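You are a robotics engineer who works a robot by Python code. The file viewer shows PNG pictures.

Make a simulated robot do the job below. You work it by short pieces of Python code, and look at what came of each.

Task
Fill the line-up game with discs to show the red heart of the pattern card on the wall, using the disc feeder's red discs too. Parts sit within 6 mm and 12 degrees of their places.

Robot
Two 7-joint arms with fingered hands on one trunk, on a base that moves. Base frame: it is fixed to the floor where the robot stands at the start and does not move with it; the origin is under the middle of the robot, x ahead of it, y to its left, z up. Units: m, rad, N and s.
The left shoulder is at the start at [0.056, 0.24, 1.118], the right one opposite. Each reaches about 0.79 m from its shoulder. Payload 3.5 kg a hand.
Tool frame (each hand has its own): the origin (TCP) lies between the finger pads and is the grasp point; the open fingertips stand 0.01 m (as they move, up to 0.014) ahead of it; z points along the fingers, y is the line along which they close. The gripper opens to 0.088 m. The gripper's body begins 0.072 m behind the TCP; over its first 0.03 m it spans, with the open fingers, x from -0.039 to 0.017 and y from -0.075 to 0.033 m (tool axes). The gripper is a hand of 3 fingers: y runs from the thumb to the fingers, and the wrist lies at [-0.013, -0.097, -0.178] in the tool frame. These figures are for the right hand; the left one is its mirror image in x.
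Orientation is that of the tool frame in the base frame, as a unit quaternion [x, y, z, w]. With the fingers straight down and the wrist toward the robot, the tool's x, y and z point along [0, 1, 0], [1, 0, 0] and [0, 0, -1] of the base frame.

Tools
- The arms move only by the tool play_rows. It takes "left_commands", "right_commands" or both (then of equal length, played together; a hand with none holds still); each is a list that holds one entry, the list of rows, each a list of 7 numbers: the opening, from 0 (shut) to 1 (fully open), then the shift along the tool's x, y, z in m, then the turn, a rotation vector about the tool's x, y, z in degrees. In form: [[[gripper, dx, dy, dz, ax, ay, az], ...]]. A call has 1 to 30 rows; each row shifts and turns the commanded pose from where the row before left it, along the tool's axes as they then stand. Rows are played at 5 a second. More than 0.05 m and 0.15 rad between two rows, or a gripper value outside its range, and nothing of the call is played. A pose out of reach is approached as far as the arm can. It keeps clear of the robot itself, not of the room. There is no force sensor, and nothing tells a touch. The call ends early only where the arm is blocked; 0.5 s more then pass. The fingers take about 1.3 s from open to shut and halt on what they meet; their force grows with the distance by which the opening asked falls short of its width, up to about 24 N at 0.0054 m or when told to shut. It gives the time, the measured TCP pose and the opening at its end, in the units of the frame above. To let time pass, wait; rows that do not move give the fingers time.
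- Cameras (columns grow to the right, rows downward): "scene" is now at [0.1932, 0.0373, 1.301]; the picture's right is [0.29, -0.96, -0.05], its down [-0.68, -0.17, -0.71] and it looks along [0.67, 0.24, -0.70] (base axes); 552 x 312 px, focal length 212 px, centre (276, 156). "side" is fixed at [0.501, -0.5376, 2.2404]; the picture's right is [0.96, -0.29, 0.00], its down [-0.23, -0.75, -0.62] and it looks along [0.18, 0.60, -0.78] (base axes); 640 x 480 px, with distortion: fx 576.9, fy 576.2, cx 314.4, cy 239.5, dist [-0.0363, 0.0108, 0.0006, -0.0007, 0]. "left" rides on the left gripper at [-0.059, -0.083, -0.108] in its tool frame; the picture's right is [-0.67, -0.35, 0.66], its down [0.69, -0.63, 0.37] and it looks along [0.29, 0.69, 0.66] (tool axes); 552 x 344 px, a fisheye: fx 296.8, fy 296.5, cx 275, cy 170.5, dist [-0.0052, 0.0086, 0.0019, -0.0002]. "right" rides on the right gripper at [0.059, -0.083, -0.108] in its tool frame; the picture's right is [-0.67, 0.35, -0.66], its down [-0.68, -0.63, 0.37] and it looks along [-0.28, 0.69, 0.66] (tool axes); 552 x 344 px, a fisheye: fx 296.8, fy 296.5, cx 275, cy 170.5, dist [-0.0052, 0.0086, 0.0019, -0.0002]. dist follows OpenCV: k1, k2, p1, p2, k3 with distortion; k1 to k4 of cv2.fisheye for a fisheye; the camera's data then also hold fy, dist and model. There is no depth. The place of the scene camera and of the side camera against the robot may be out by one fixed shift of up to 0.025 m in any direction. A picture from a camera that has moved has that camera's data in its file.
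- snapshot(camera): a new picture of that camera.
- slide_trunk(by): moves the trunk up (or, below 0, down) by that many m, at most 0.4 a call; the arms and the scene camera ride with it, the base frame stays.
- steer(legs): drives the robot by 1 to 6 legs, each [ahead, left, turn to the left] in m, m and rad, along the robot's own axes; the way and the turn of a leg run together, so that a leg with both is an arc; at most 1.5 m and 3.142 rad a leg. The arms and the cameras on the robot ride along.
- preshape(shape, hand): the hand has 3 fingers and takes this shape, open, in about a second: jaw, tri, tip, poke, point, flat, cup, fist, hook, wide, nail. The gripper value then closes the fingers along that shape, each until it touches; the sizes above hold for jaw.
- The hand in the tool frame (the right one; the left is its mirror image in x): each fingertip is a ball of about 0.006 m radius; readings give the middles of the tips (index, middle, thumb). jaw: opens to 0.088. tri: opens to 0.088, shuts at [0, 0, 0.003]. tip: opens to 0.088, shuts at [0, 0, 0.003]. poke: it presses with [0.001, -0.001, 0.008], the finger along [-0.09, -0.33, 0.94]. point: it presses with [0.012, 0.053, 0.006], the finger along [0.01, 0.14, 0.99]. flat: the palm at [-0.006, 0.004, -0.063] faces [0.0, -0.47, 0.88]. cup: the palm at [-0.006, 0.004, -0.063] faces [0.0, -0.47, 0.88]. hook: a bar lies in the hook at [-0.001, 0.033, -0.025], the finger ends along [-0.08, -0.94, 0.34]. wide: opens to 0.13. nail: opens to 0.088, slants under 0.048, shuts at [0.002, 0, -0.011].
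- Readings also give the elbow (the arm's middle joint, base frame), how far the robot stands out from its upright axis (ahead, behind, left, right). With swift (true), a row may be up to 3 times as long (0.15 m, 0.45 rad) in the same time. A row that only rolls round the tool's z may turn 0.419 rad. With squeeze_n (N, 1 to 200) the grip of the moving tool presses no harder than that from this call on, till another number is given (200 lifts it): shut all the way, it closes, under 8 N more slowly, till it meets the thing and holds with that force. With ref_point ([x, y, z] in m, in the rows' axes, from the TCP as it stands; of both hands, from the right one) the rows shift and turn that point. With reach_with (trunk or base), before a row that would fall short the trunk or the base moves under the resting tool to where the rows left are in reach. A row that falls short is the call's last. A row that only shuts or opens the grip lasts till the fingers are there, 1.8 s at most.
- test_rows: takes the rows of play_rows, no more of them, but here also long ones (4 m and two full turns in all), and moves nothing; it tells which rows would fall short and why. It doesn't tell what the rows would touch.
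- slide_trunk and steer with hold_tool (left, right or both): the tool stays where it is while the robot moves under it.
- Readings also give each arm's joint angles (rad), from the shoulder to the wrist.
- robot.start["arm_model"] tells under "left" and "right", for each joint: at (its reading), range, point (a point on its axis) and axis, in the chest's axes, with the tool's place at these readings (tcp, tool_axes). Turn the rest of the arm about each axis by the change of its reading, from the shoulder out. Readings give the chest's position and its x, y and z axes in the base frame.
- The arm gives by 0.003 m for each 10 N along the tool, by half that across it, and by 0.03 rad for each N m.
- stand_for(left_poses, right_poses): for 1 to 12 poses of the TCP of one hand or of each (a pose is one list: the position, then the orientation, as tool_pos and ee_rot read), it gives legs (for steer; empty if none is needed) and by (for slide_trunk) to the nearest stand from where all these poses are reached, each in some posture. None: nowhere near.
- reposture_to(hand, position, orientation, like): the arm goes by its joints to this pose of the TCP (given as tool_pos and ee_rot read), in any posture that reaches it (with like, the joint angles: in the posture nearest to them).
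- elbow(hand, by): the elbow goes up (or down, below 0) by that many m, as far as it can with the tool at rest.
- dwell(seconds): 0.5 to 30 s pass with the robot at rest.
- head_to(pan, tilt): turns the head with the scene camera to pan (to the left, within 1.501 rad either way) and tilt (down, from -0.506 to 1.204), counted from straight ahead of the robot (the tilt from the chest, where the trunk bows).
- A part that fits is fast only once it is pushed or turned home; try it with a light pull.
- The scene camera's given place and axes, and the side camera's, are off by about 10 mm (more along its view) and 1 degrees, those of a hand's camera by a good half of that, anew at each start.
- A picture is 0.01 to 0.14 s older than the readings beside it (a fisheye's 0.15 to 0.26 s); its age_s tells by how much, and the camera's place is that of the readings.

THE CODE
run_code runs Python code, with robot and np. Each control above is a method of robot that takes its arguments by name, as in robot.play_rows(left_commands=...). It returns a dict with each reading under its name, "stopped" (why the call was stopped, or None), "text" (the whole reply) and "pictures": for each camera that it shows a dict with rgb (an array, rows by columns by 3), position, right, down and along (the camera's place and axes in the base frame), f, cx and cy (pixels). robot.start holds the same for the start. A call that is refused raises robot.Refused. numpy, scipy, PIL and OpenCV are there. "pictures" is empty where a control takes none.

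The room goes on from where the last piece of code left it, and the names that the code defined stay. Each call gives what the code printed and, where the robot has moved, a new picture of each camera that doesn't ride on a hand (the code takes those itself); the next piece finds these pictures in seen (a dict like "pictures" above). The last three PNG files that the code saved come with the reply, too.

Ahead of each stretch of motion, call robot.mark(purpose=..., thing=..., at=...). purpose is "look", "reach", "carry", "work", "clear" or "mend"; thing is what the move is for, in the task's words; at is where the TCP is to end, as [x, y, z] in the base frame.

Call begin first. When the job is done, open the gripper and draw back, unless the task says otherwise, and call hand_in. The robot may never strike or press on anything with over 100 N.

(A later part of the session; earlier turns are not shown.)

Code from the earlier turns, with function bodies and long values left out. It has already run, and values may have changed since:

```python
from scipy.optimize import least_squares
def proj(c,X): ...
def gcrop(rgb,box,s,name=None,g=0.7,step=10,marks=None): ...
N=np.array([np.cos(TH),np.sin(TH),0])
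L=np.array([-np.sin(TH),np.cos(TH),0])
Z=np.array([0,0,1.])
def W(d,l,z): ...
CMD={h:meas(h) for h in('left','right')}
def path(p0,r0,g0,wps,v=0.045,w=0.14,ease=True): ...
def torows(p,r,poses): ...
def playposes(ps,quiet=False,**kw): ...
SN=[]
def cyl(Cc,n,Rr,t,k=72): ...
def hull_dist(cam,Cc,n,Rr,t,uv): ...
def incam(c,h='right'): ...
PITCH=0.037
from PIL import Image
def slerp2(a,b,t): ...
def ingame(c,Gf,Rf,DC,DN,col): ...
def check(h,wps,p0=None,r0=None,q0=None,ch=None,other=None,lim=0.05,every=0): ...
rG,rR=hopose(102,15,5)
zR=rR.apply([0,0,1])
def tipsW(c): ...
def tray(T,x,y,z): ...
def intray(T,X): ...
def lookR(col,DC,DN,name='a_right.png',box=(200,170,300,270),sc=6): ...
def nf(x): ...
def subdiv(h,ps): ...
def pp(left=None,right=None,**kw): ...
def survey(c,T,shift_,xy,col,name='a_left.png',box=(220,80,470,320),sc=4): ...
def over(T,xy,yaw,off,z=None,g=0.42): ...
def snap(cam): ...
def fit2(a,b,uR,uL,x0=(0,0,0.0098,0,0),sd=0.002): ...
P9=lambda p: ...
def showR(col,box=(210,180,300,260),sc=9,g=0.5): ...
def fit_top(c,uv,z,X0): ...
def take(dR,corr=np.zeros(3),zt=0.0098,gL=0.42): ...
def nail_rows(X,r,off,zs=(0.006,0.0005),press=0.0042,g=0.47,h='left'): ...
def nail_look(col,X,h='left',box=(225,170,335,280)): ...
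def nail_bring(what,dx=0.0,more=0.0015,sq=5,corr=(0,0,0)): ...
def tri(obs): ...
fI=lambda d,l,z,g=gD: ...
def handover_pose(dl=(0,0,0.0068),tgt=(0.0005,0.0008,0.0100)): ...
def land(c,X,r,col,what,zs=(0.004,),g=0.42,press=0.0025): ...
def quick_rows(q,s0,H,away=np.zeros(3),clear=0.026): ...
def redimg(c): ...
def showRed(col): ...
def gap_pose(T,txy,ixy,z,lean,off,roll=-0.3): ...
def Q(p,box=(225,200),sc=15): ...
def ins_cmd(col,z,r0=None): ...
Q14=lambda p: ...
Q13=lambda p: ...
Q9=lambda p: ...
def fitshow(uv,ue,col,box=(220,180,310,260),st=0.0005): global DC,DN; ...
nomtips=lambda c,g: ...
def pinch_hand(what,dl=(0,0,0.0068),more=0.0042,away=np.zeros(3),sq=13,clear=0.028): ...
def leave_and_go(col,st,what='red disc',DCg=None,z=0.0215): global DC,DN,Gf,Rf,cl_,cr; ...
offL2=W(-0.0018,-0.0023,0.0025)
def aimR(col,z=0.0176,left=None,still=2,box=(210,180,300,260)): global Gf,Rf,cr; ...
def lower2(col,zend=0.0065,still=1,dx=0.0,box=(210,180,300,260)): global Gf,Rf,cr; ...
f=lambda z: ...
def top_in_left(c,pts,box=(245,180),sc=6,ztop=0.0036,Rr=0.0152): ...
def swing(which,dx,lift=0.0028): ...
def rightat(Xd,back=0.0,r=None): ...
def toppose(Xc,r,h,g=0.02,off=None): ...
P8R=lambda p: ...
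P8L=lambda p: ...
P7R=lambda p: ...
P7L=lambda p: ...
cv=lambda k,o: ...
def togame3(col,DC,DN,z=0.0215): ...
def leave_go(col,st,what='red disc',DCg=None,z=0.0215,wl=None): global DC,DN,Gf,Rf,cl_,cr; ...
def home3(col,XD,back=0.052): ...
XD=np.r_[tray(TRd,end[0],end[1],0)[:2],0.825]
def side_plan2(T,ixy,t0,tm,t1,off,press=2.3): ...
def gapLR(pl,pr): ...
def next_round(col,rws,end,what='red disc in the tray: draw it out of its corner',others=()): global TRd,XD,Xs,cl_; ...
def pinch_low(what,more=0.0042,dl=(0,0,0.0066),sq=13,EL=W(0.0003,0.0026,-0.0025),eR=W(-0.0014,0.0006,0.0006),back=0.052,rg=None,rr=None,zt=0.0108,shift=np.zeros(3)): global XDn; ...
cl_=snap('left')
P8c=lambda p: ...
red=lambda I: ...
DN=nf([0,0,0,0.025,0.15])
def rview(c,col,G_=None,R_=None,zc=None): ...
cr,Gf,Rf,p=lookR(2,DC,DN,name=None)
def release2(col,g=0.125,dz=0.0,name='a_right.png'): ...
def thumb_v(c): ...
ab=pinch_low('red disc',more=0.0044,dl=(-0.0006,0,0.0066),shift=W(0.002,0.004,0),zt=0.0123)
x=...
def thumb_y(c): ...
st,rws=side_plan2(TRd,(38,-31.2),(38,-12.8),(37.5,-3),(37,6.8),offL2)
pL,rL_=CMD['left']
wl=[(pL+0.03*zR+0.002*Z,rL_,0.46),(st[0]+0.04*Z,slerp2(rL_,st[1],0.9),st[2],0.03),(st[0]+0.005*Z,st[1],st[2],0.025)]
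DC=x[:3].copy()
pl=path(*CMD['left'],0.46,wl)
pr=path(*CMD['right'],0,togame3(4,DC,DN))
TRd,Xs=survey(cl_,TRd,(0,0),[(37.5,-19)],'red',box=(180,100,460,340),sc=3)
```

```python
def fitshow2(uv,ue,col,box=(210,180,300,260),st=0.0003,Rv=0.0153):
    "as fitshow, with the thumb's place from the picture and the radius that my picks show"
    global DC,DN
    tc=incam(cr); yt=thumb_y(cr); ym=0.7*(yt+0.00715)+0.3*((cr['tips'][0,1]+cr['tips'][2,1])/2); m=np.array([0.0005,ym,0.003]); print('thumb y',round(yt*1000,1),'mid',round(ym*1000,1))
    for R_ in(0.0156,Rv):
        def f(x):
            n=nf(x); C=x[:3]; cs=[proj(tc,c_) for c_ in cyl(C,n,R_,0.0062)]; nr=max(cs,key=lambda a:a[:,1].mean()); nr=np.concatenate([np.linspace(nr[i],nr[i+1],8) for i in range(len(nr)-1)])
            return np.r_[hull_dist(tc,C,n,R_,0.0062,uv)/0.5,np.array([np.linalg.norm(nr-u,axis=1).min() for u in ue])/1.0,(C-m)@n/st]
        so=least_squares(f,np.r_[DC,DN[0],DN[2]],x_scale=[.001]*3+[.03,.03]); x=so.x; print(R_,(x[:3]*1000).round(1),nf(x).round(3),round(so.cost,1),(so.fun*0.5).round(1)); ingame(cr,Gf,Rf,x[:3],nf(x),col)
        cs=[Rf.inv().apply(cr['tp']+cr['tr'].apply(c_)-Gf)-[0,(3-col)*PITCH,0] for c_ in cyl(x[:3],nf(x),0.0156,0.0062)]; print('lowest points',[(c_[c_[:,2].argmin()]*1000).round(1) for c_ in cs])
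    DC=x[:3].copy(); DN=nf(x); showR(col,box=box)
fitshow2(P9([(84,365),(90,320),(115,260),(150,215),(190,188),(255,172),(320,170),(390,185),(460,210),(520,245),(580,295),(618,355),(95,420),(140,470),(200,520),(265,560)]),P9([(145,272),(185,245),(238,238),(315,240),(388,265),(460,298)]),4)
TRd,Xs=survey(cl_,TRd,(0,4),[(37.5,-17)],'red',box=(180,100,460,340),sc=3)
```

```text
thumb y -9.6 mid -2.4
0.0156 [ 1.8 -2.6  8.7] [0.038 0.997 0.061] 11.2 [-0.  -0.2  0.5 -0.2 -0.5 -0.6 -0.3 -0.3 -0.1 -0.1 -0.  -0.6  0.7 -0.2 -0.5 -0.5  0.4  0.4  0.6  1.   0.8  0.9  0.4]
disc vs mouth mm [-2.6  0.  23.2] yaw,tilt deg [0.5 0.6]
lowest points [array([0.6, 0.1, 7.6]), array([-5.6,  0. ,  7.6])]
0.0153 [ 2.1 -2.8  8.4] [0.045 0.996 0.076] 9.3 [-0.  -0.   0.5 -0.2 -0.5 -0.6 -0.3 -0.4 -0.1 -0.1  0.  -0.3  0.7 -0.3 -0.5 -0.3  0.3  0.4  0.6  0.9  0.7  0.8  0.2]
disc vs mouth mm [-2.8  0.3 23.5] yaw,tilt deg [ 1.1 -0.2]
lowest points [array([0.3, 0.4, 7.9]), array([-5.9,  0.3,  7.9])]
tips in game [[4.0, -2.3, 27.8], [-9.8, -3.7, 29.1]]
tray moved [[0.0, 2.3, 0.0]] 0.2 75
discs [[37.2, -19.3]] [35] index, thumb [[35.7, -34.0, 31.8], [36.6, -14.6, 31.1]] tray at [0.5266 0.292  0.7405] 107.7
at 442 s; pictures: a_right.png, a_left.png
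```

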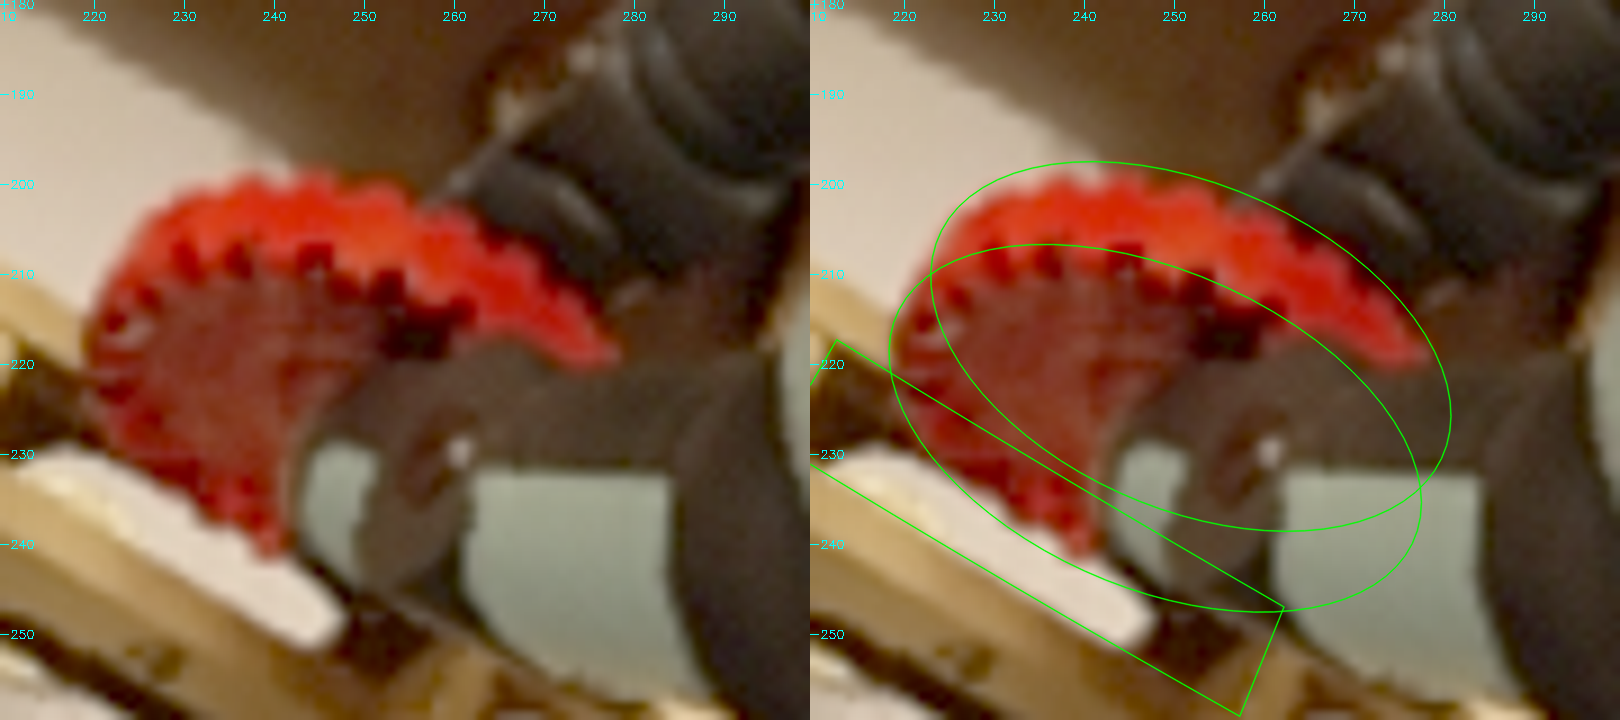

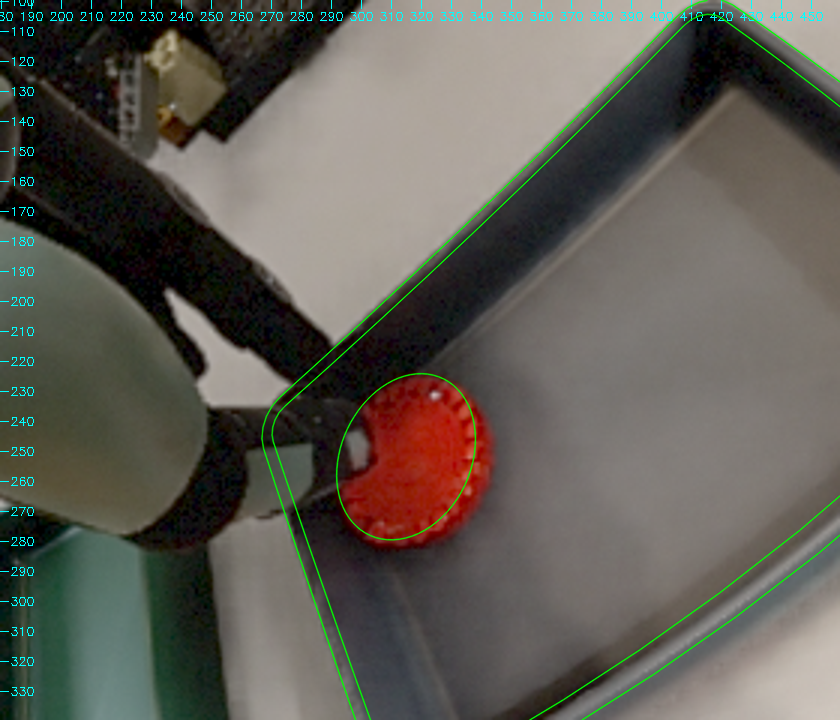

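```python
DC=np.array([0.0019,-0.0027,0.0086]); DN=nf([0,0,0,0.04,0.068]); XA=-0.0009
offR=CMD['left'][0]-cl_['tp']; offR[2]=0.0018
st,rws=side_plan2(TRd,(37.5,-30.9),(37.3,-12.5),(36.8,-3),(36.2,7),offR)
p=aimR(4,left=[st]); cl_=snap('left'); print(intray(TRd,tipsW(cl_)[[0,2]]),thumb_y(cr))
```

```text
error now [-1.9 -0.4  0.5] move [ 1.8 -0.1 -5.7]
left n 3 t 442.8 dlz [0.5473 0.3308 0.7688] err mm [ 0.9  1.5 -2.6] deg [-0.11  0.04  0.02] open 0.0071 j [ 0.5   0.8  -1.29  2.07  0.3  -1.6   2.07]
right n 3 t 442.8 dlz [ 0.8554 -0.1252  0.9492] err mm [-2.  -0.5  0.7] deg [ 0.02  0.32 -0.26] open 0.0018 j [ 0.94  0.84 -0.64  1.11  1.36 -1.02  0.71]
game fit: off mm [-0.4 -0.1  0.5] rot deg [ 0.02 -0.   -0.03] n 270 rms 0.3
disc vs mouth mm [-1.9 -0.9 17.3] yaw,tilt deg [0.1 0.1]
tips in game [[4.8, -3.4, 21.7], [-9.1, -4.6, 23.1]]
[[ 36.9 -31.8  25.9]
 [ 37.6 -12.3  25.2]] -0.009555965040058264
at 443 s; pictures: scene, side, a_right.png
```

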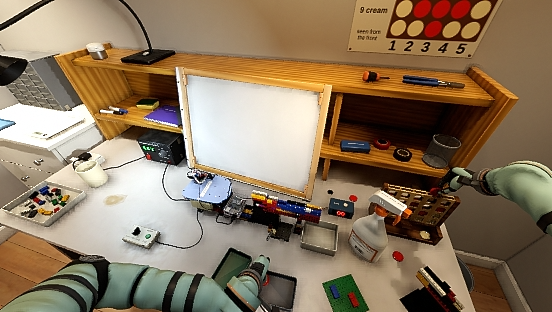

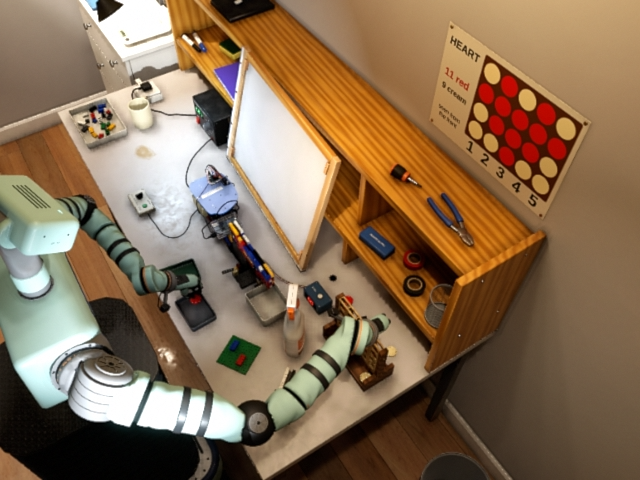

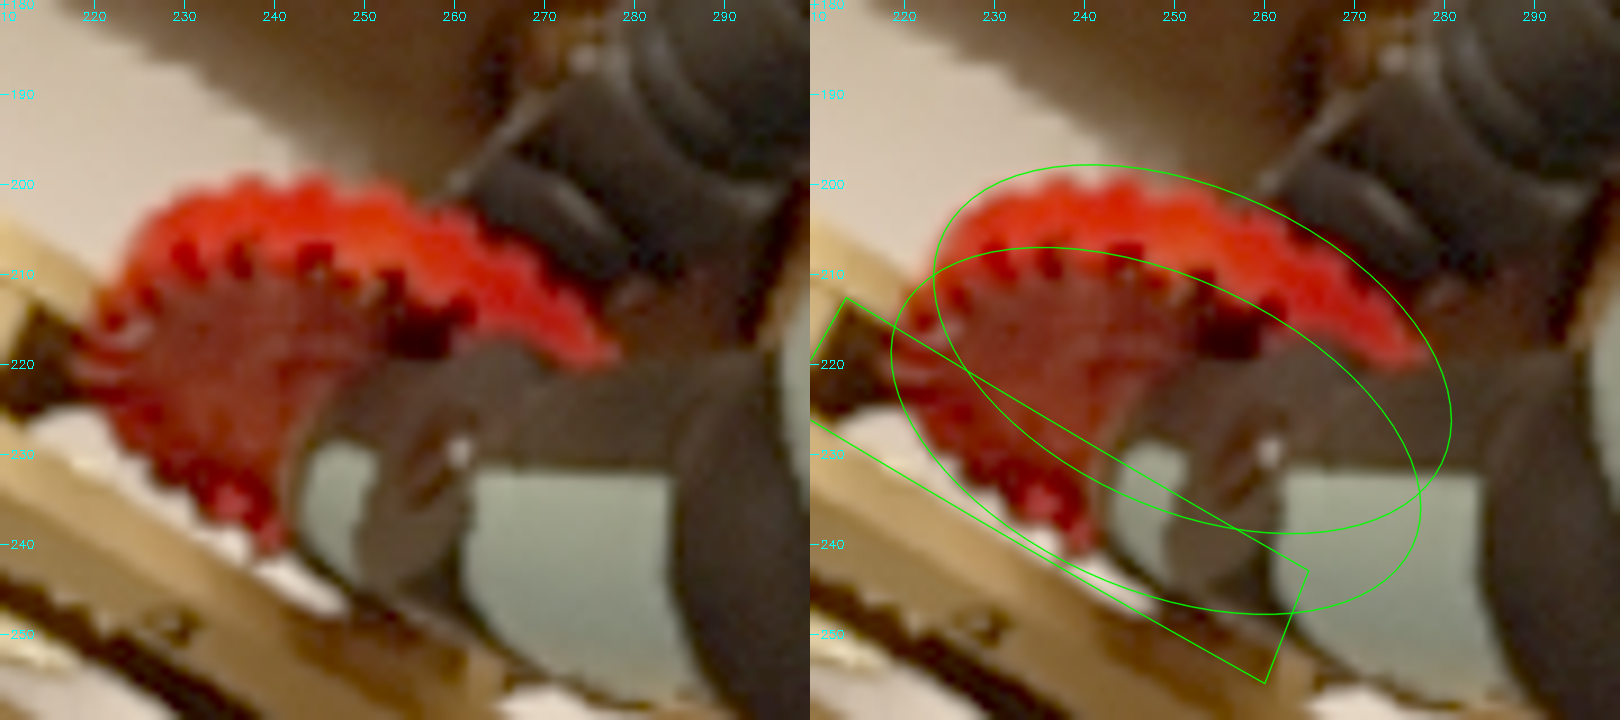

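```python
def enter(col,dx,zend=0.0135,box=(210,180,300,260)):
    global cr,Gf,Rf
    p,n=ingame(cr,Gf,Rf,DC,DN,col); p0,r0=CMD['right']; q=p0+dx*N-0.7*p[1]*L; d=p[2]-zend; cp=cr
    robot.mark(purpose='carry',thing='disc into column %d'%col,at=[float(a) for a in q-d*Z])
    pp(right=([(q,r0,0.0)] if abs(dx)>0.0002 else [])+[(q-a*d*Z,r0,0.0) for a in(0.4,1,1,1)])
    cr,Gf,Rf,p=lookR(col,DC,DN,name=None); print(cr['tips'][[0,2]].tolist(),thumb_y(cr)); Image.fromarray(np.hstack([gcrop(c['rgb'],box,9,None,g=0.5) for c in(cp,cr)])).save('a_right.png'); return p
p=enter(4,0.0010,zend=0.0130)
```

```text
disc vs mouth mm [-1.9 -0.9 17.3] yaw,tilt deg [0.1 0.1]
right n 5 t 443.9 dlz [ 0.857  -0.1229  0.9442] err mm [-1.4  1.2 -0. ] deg [ 0.02  0.32 -0.26] open 0.0016 j [ 0.95  0.83 -0.65  1.1   1.35 -1.01  0.7 ]
game fit: off mm [-0.5  0.8 -0.6] rot deg [ 0.02  0.   -0.03] n 257 rms 0.29
disc vs mouth mm [-0.4  0.6 13.4] yaw,tilt deg [0.1 0.1]
[[0.0009, 0.0055, 0.0039], [0.0009, -0.0077, 0.0013]] -0.00928571230020847
at 444 s; pictures: scene, side, a_right.png
```

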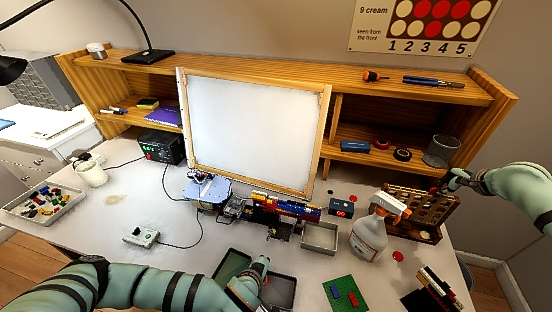

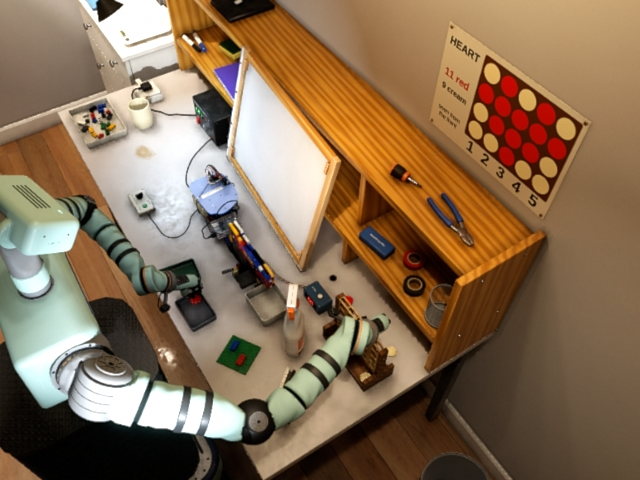

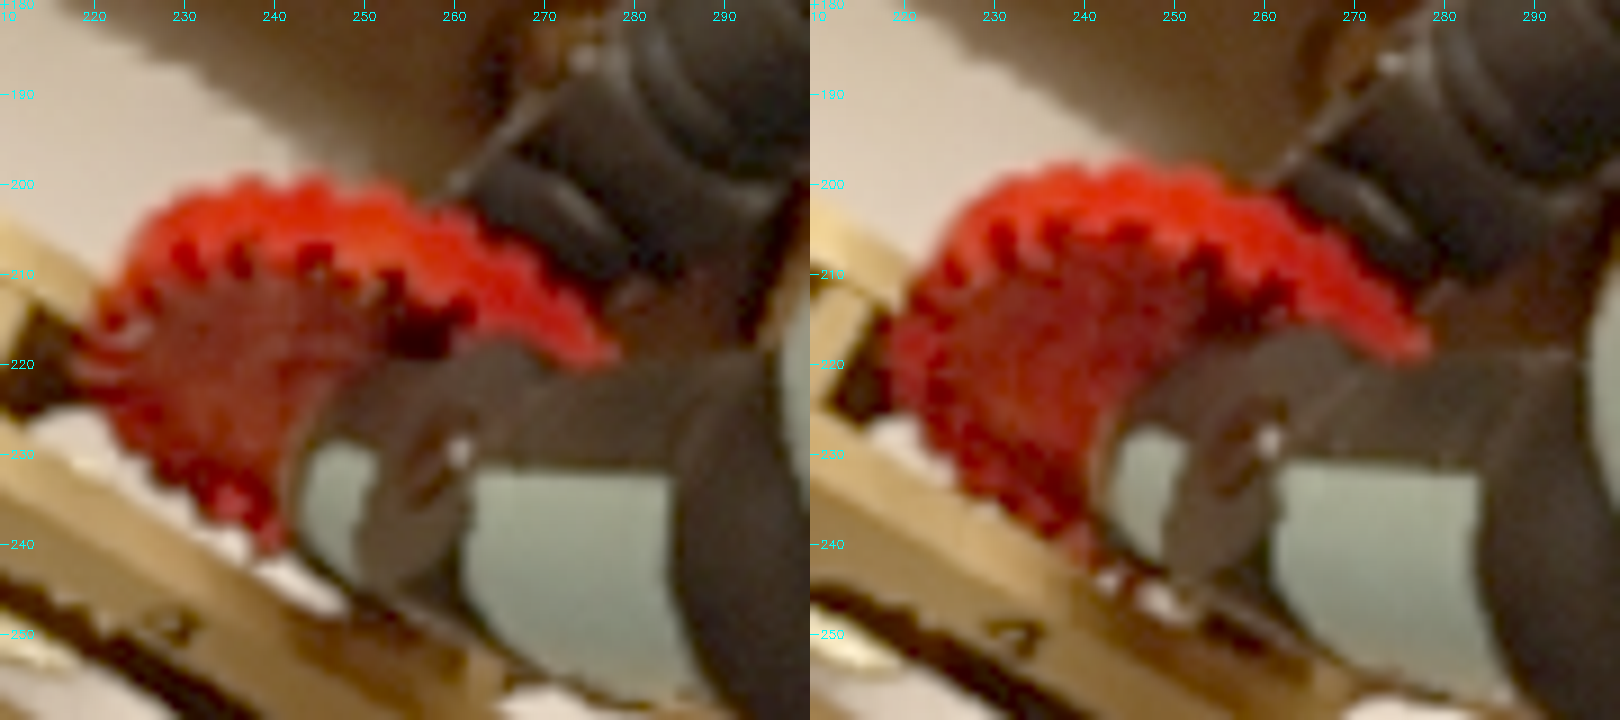

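```python
rc=[c for c in SN if c['cam']=='right'][-3:]
Image.fromarray(np.hstack([rview(c,4) for c in rc])).save('a_2.png')
fitshow2(P9([(80,360),(88,315),(112,255),(150,205),(195,178),(255,160),(325,158),(395,172),(462,198),(525,235),(585,285),(622,345),(95,420),(150,485),(205,530),(270,570)]),P9([(145,255),(192,225),(245,218),(318,220),(392,245),(462,280)]),4)
gcrop(cr['rgb'],(205,205,285,265),14,'a_left.png',g=0.5)
```

```text
game fit: off mm [ 0.7 -0.5 -1. ] rot deg [ 0.04 -0.   -0.18] n 281 rms 0.29
game fit: off mm [-0.4 -0.1  0.5] rot deg [ 0.02 -0.   -0.03] n 270 rms 0.3
game fit: off mm [-0.5  0.8 -0.6] rot deg [ 0.02  0.   -0.03] n 257 rms 0.29
thumb y -9.3 mid -1.8
0.0156 [ 2.  -2.3  8.8] [0.015 0.994 0.105] 11.5 [ 0.1 -0.2  0.6 -0.1 -0.7 -0.6 -0.4 -0.3 -0.3 -0.2  0.1 -0.2  0.4 -0.3 -0.5 -0.3  0.2  0.6  0.7  1.   0.9  0.8  0.3]
disc vs mouth mm [ 0.1  0.7 13.3] yaw,tilt deg [-0.7 -2.3]
lowest points [array([ 2.5,  0.8, -2.4]), array([-3.7,  0.9, -2.2])]
0.0153 [ 2.4 -2.4  8.5] [0.025 0.992 0.124] 10.5 [ 0.2 -0.   0.6 -0.1 -0.6 -0.6 -0.4 -0.4 -0.4 -0.3  0.2  0.1  0.4 -0.4 -0.4 -0.1  0.1  0.7  0.7  1.   0.8  0.7  0.2]
disc vs mouth mm [-0.1  1.  13.6] yaw,tilt deg [ 0.2 -3.2]
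lowest points [array([ 2.1,  1.1, -2.1]), array([-4.1,  1.1, -1.8])]
tips in game [[7.5, -2.0, 18.1], [-5.9, -2.0, 19.9]]
at 444 s; pictures: a_2.png, a_right.png, a_left.png
```

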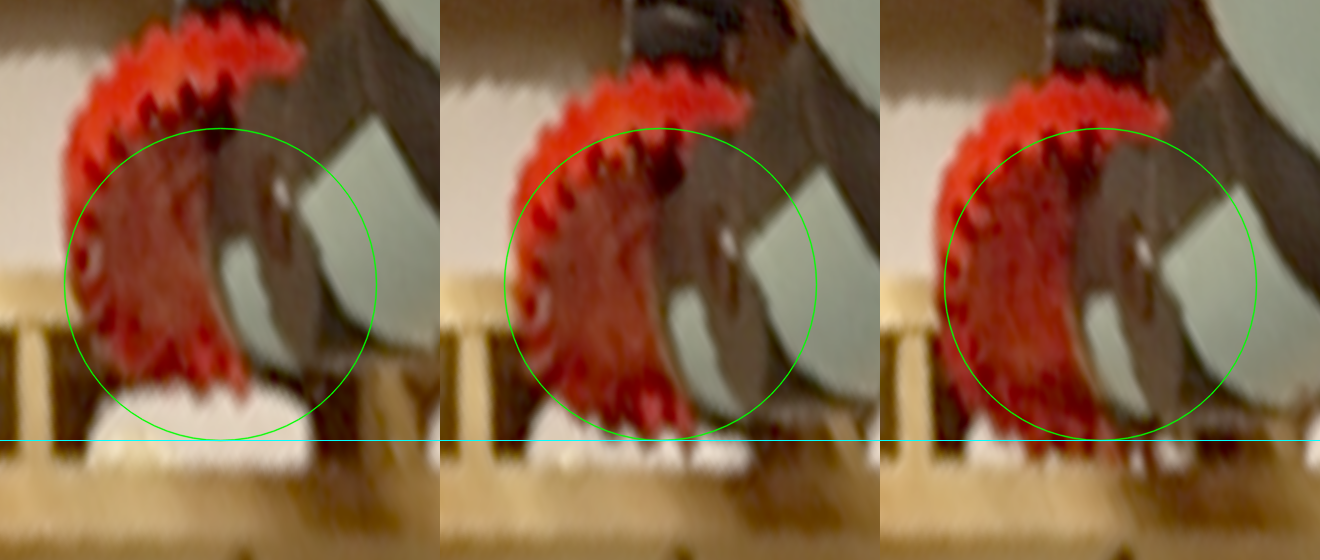

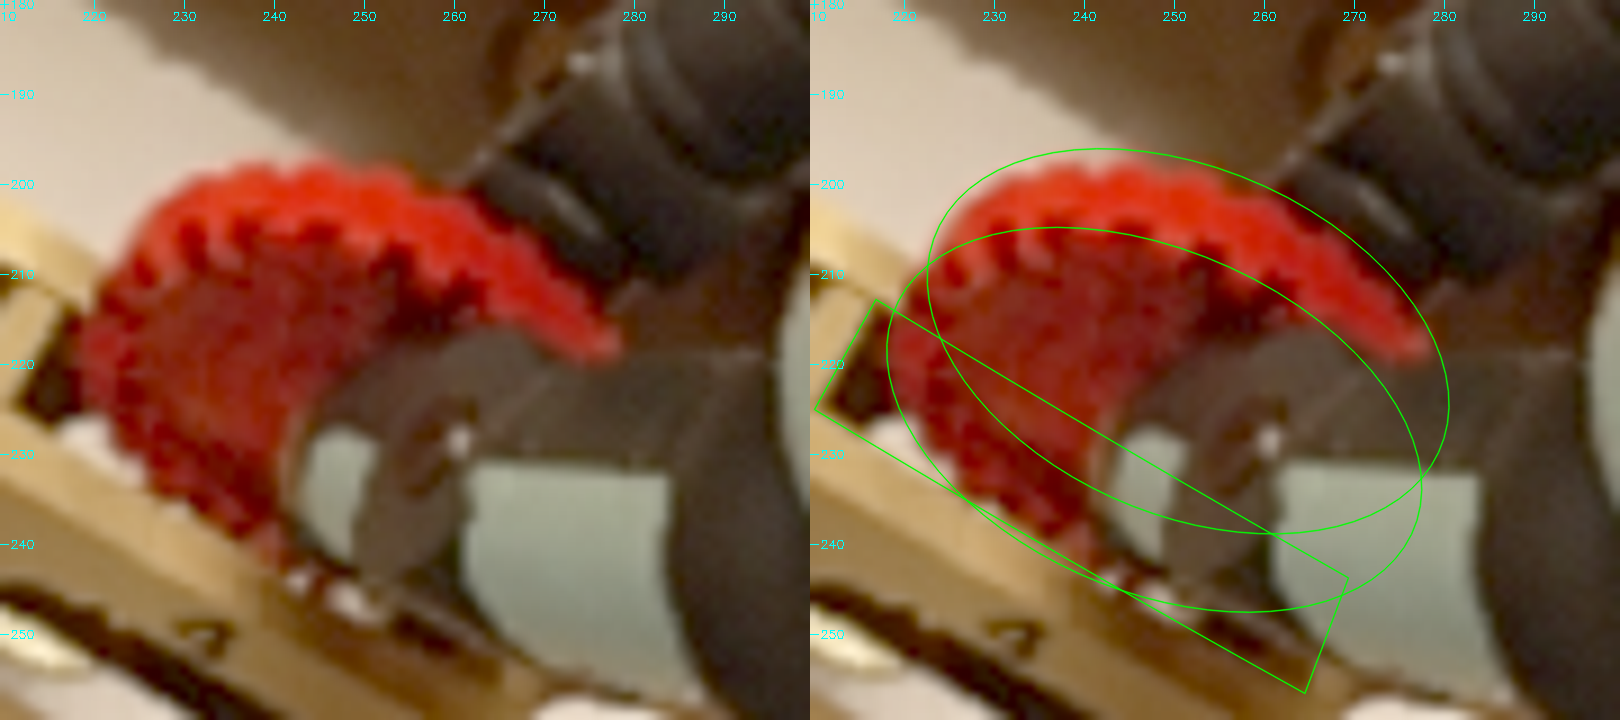

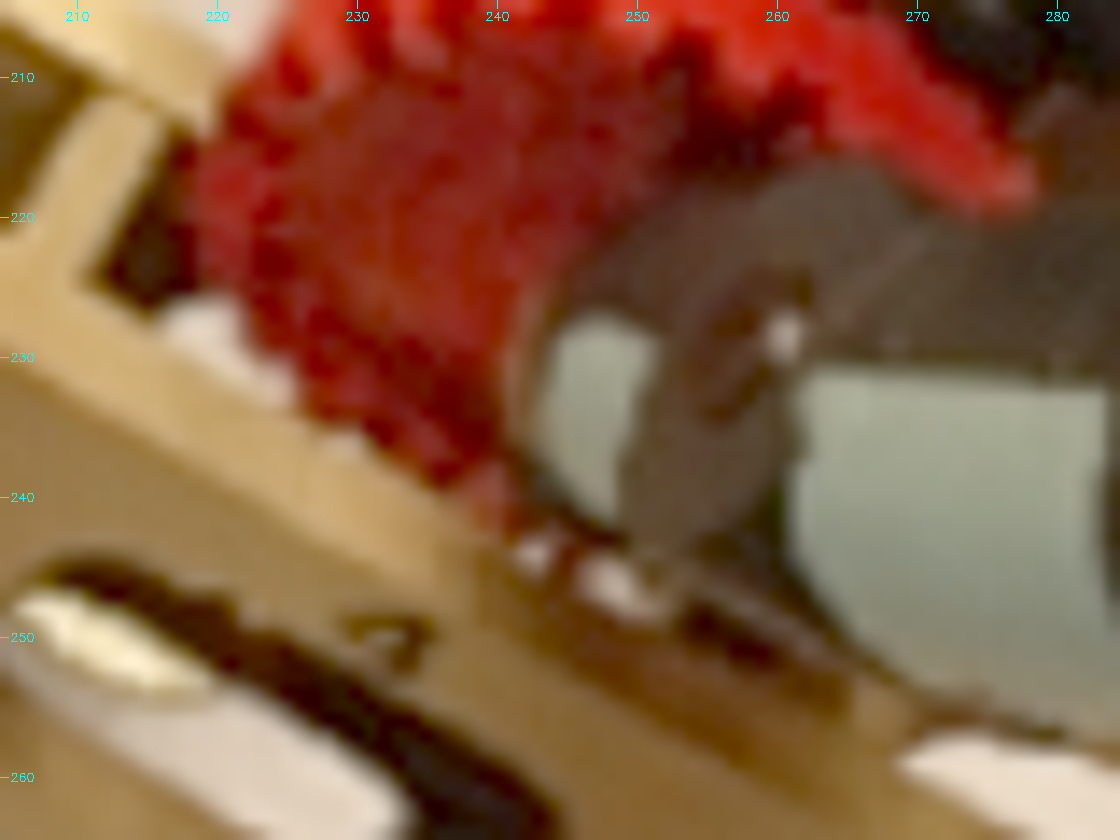

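```python
p=enter(4,0.0001,zend=0.0102)
```

```text
disc vs mouth mm [-0.1  1.  13.6] yaw,tilt deg [ 0.2 -3.2]
right n 4 t 445.0 dlz [ 0.8574 -0.1229  0.9409] err mm [-1.1  1.9  0.1] deg [-0.14  0.3  -0.28] open 0.0016 j [ 0.94  0.83 -0.65  1.09  1.35 -1.    0.69]
game fit: off mm [-0.3  1.  -0.7] rot deg [ 0.01 -0.   -0.04] n 249 rms 0.29
disc vs mouth mm [ 0.2  0.7 10.4] yaw,tilt deg [ 0.2 -3.1]
[[0.0009, 0.0055, 0.0039], [0.0009, -0.0077, 0.0013]] -0.009278526622902983
at 445 s; pictures: scene, side, a_right.png
```

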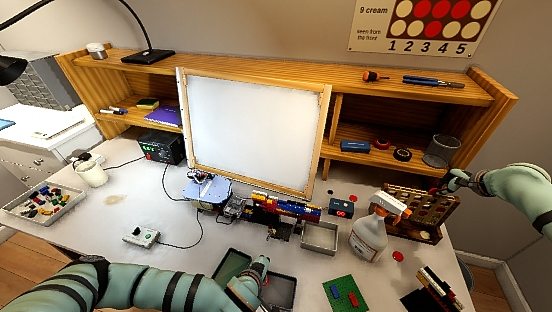

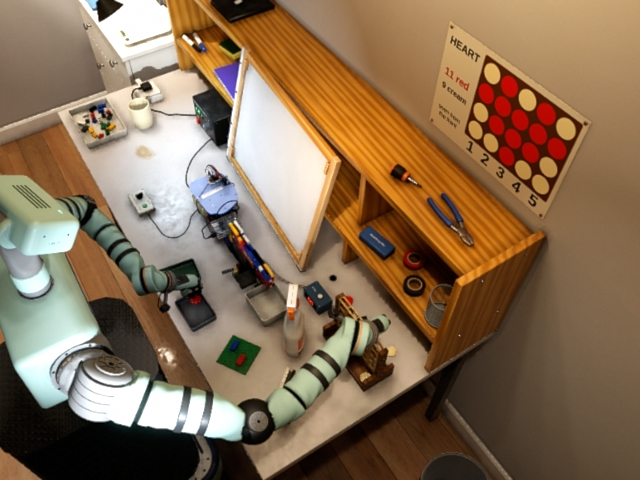

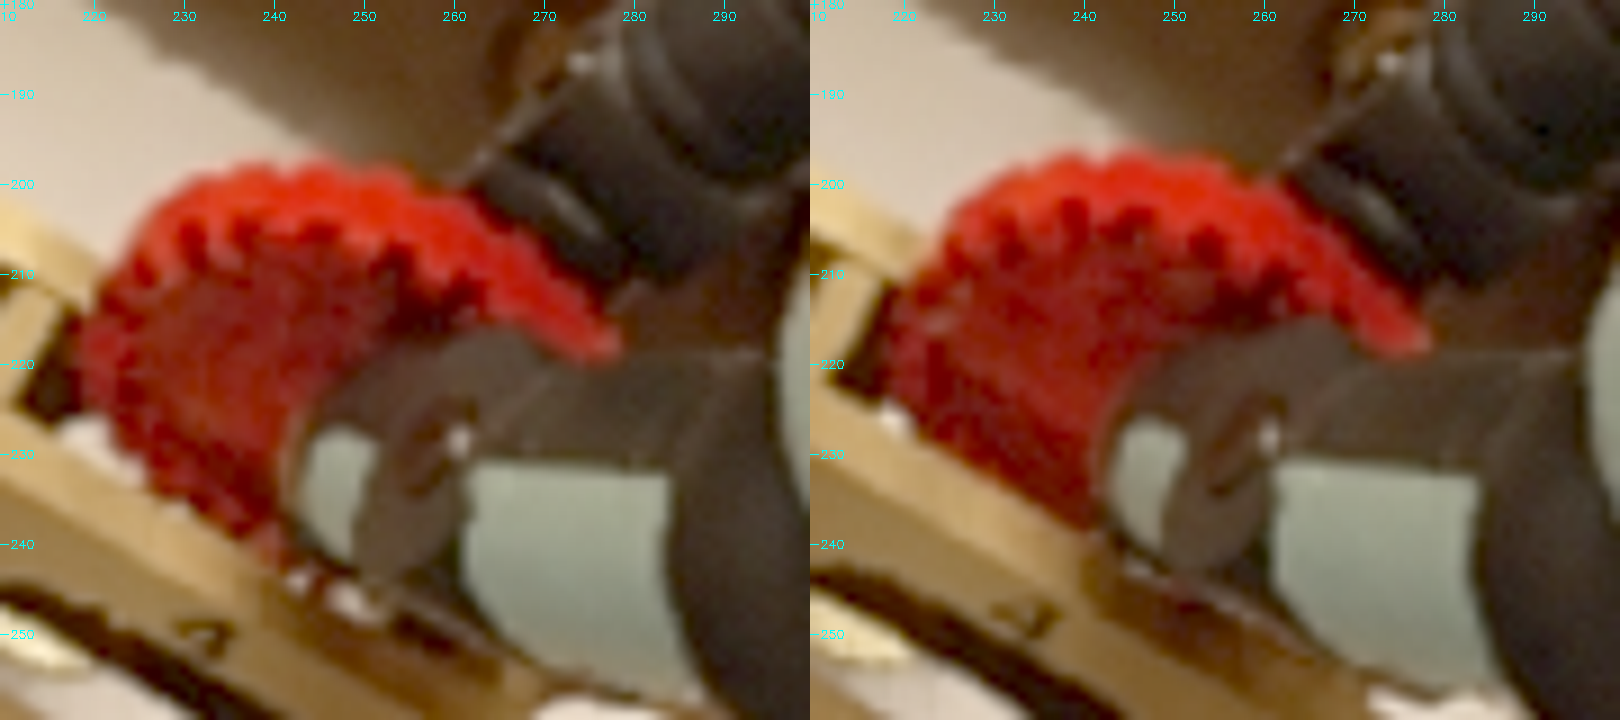

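```python
XA=-0.0017
p0,r0=CMD['right']; p1=p0-0.003*Z-0.001*N
playposes({'right':[(p1,r0,0.0)]},quiet=True)
c=release2(4,g=0.17)
def next_round(col,rws,end,xd=None,what='red disc in the tray: draw it out of its corner',others=()):
    global cl_,TRd,Xs,XD
    xd=end if xd is None else xd
    YP=14-np.degrees(np.arctan2(TRd[1][1],TRd[1][0])); XD=np.r_[tray(TRd,xd[0],xd[1],0)[:2],0.825]
    ov=over(TRd,end,YP,offL2); lrows=rws+path(*rws[-1],[ov]); wp,rr=home3(col,XD); nl=len(subdiv('left',lrows)); print(nl,len(rr))
    t=robot.test_rows(left_commands=[torows(*CMD['left'],lrows)]); t2=robot.test_rows(right_commands=[torows(*CMD['right'],rr+[(rightat(XD),rR,0.2)])])
    if 'every row is in reach' not in t['text'] or 'every row is in reach' not in t2['text']: print(t['text'],t2['text']); return
    robot.mark(purpose='reach',thing=what,at=[float(a) for a in ov[0]])
    pp(left=lrows,right=rr+rr[-1:],squeeze_n=10)
    cl_=snap('left'); TRd,Xs=survey(cl_,TRd,(0,0),[tuple(end)]+list(others),'red',box=(180,100,460,340),sc=4)
next_round(4,rws,(36,0),xd=(16,0))
```

```text
game fit: off mm [-0.7 -0.1  0.6] rot deg [ 0.03 -0.   -0.06] n 241 rms 0.28
[[-0.0003, 0.0134, 0.0027], [0.0007, -0.0134, 0.0024]]
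10 18
left n 19 t 454.0 dlz [0.524  0.3271 0.7656] err mm [ 0.7  1.2 -2.6] deg [ 0.07  0.29 -0.22] open 0.0383 j [ 0.52  0.83 -1.3   2.1   0.44 -1.57  1.98]
right n 19 t 454.0 dlz [0.5211 0.2474 0.8324] err mm [-0.7  0.9  1.4] deg [ 0.14 -0.19 -0.12] open 0.0258 j [ 0.3   0.44 -0.9   1.87  0.99 -0.96  2.66]
tray moved [[-1.0, -2.7, 0.0]] -1.2 101
discs [[34.6, 5.9]] [44] index, thumb [[34.7, -20.4, 22.5], [36.8, 30.4, 22.4]] tray at [0.5293 0.291  0.7405] 106.4
at 454 s; pictures: scene, side, a_right.png, a_left.png
```

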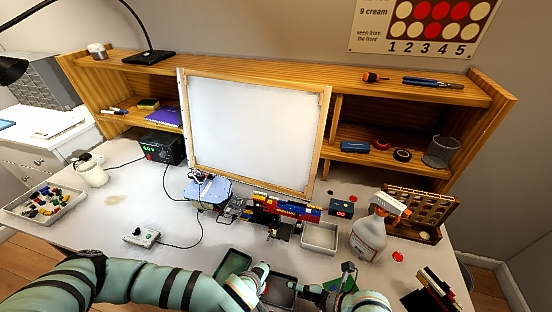

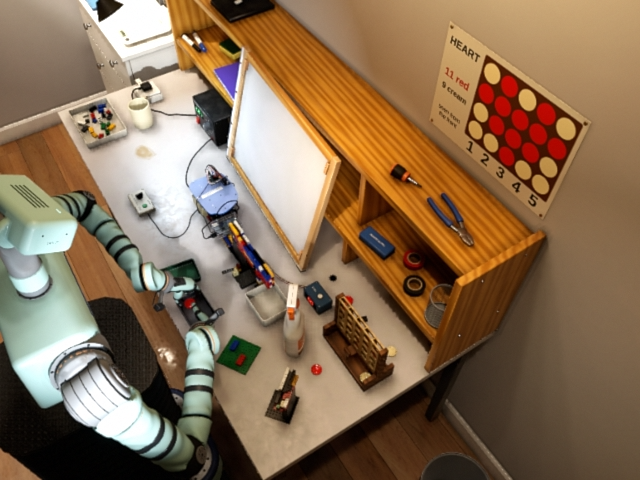

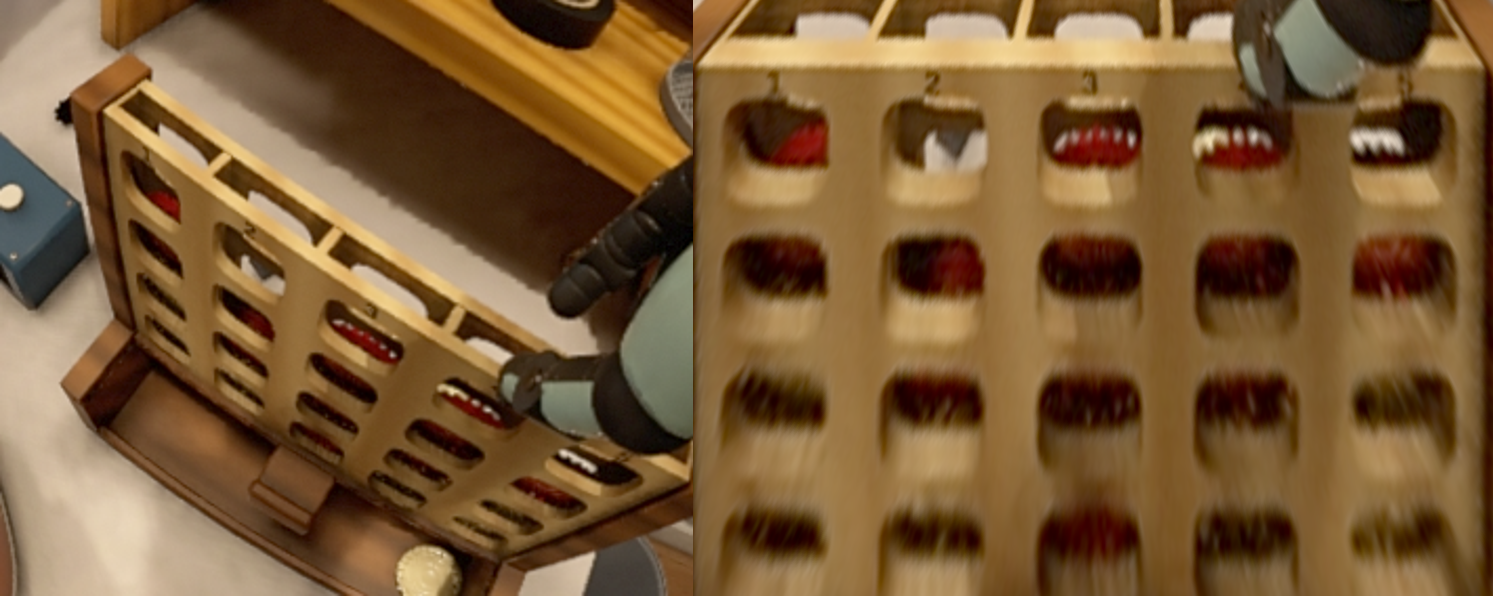

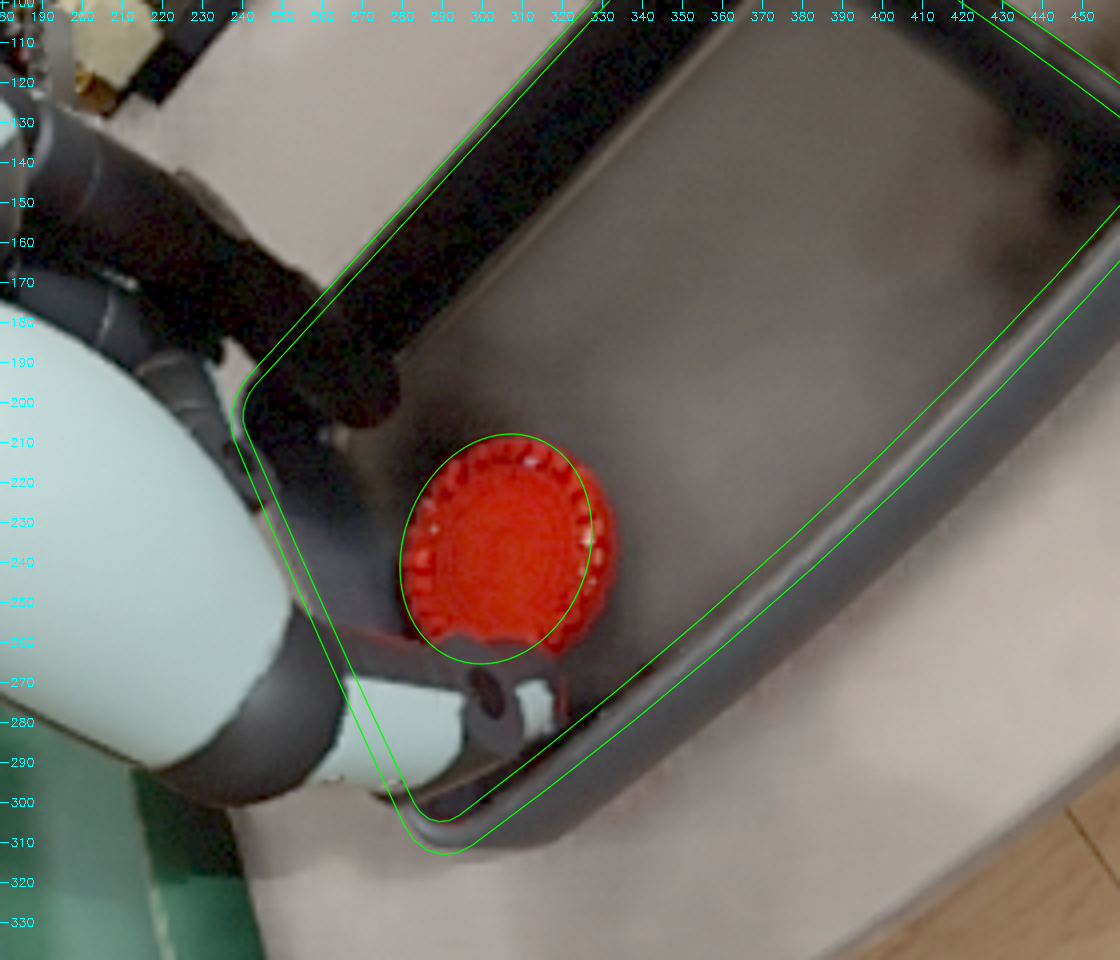

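```python
rP=CMD['left'][1]
x,more=land(cl_,Xs[0]-0.0011*TRd[2],rP,'red','red disc',zs=(0.0095,0.003),g=0.39); print(more)
```

```text
left n 5 t 455.5 dlz [0.5241 0.3252 0.754 ] err mm [1.  0.6 0.3] deg [-0.07  0.11 -0.38] open 0.0357 j [ 0.52  0.81 -1.31  2.06  0.4  -1.53  1.98]
disc in left tool [ 0.7 -0.1] 34 tips [[-0.7, 21.6, 3.2], [-0.4, -23.6, 2.0]]
blocked mm 1.5
0.004992468335091605
at 455 s; pictures: scene, side, a_left.png
```

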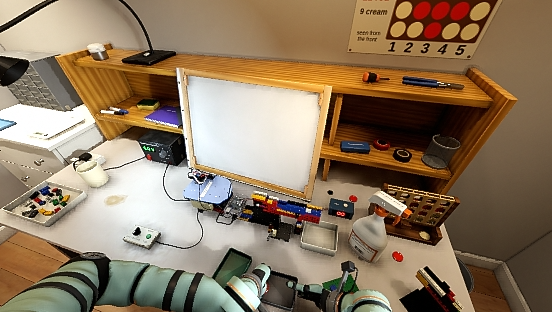

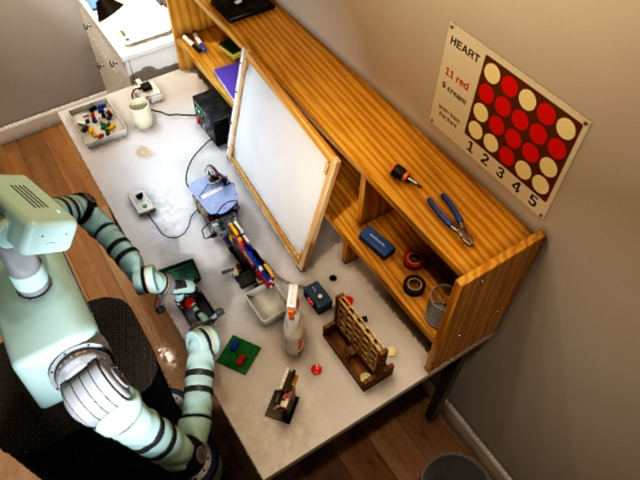

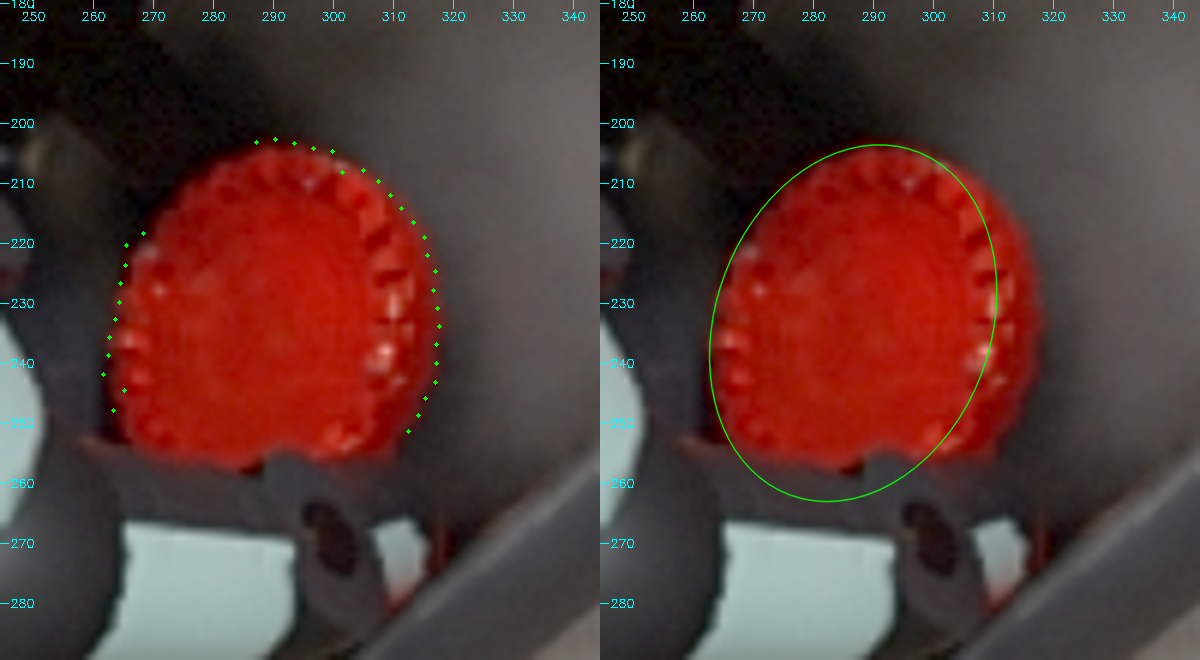

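```python
ab=pinch_low('red disc',more=0.0047,dl=(0.0004,0,0.0064),shift=W(0.001,0.0,0),zt=0.0122,EL=W(0.0003,0.0016,-0.0024),eR=W(-0.001,0.001,0.0008))
```

```text
lift [  1.  -14.6  85.2] ang 0.282 rows 5
pinch tips [[0.0005, 0.0188, 0.0037], [0.0002, -0.0213, 0.003]]
pressed tips [[0.0004, 0.019, 0.0031], [-0.0003, -0.0215, 0.0012]] held up 4.6
left n 5 t 460.5 dlz [0.5242 0.3101 0.8345] err mm [0.2 0.1 0.3] deg [ 0.16  0.47 -0.56] open 0.0279 j [ 0.46  0.87 -1.3   2.31  0.16 -1.64  2.08]
right n 5 t 460.5 dlz [0.5253 0.2991 0.8276] err mm [-0.4  0.8  1.1] deg [ 0.14 -0.11 -0.04] open 0.003 j [ 0.34  0.28 -0.93  1.75  0.9  -0.98  2.7 ]
took 3.6 right tips [[0.001, 0.0059, 0.0026], [0.0006, -0.0074, 0.0016]] gap 13.3
left tips [[0.0002, 0.0203, 0.0035], [0.0006, -0.0218, 0.0028]] left-borne disc in right tool [ 0.4 -1.6 10.7]
at 461 s; pictures: scene, side, a_2.png
```

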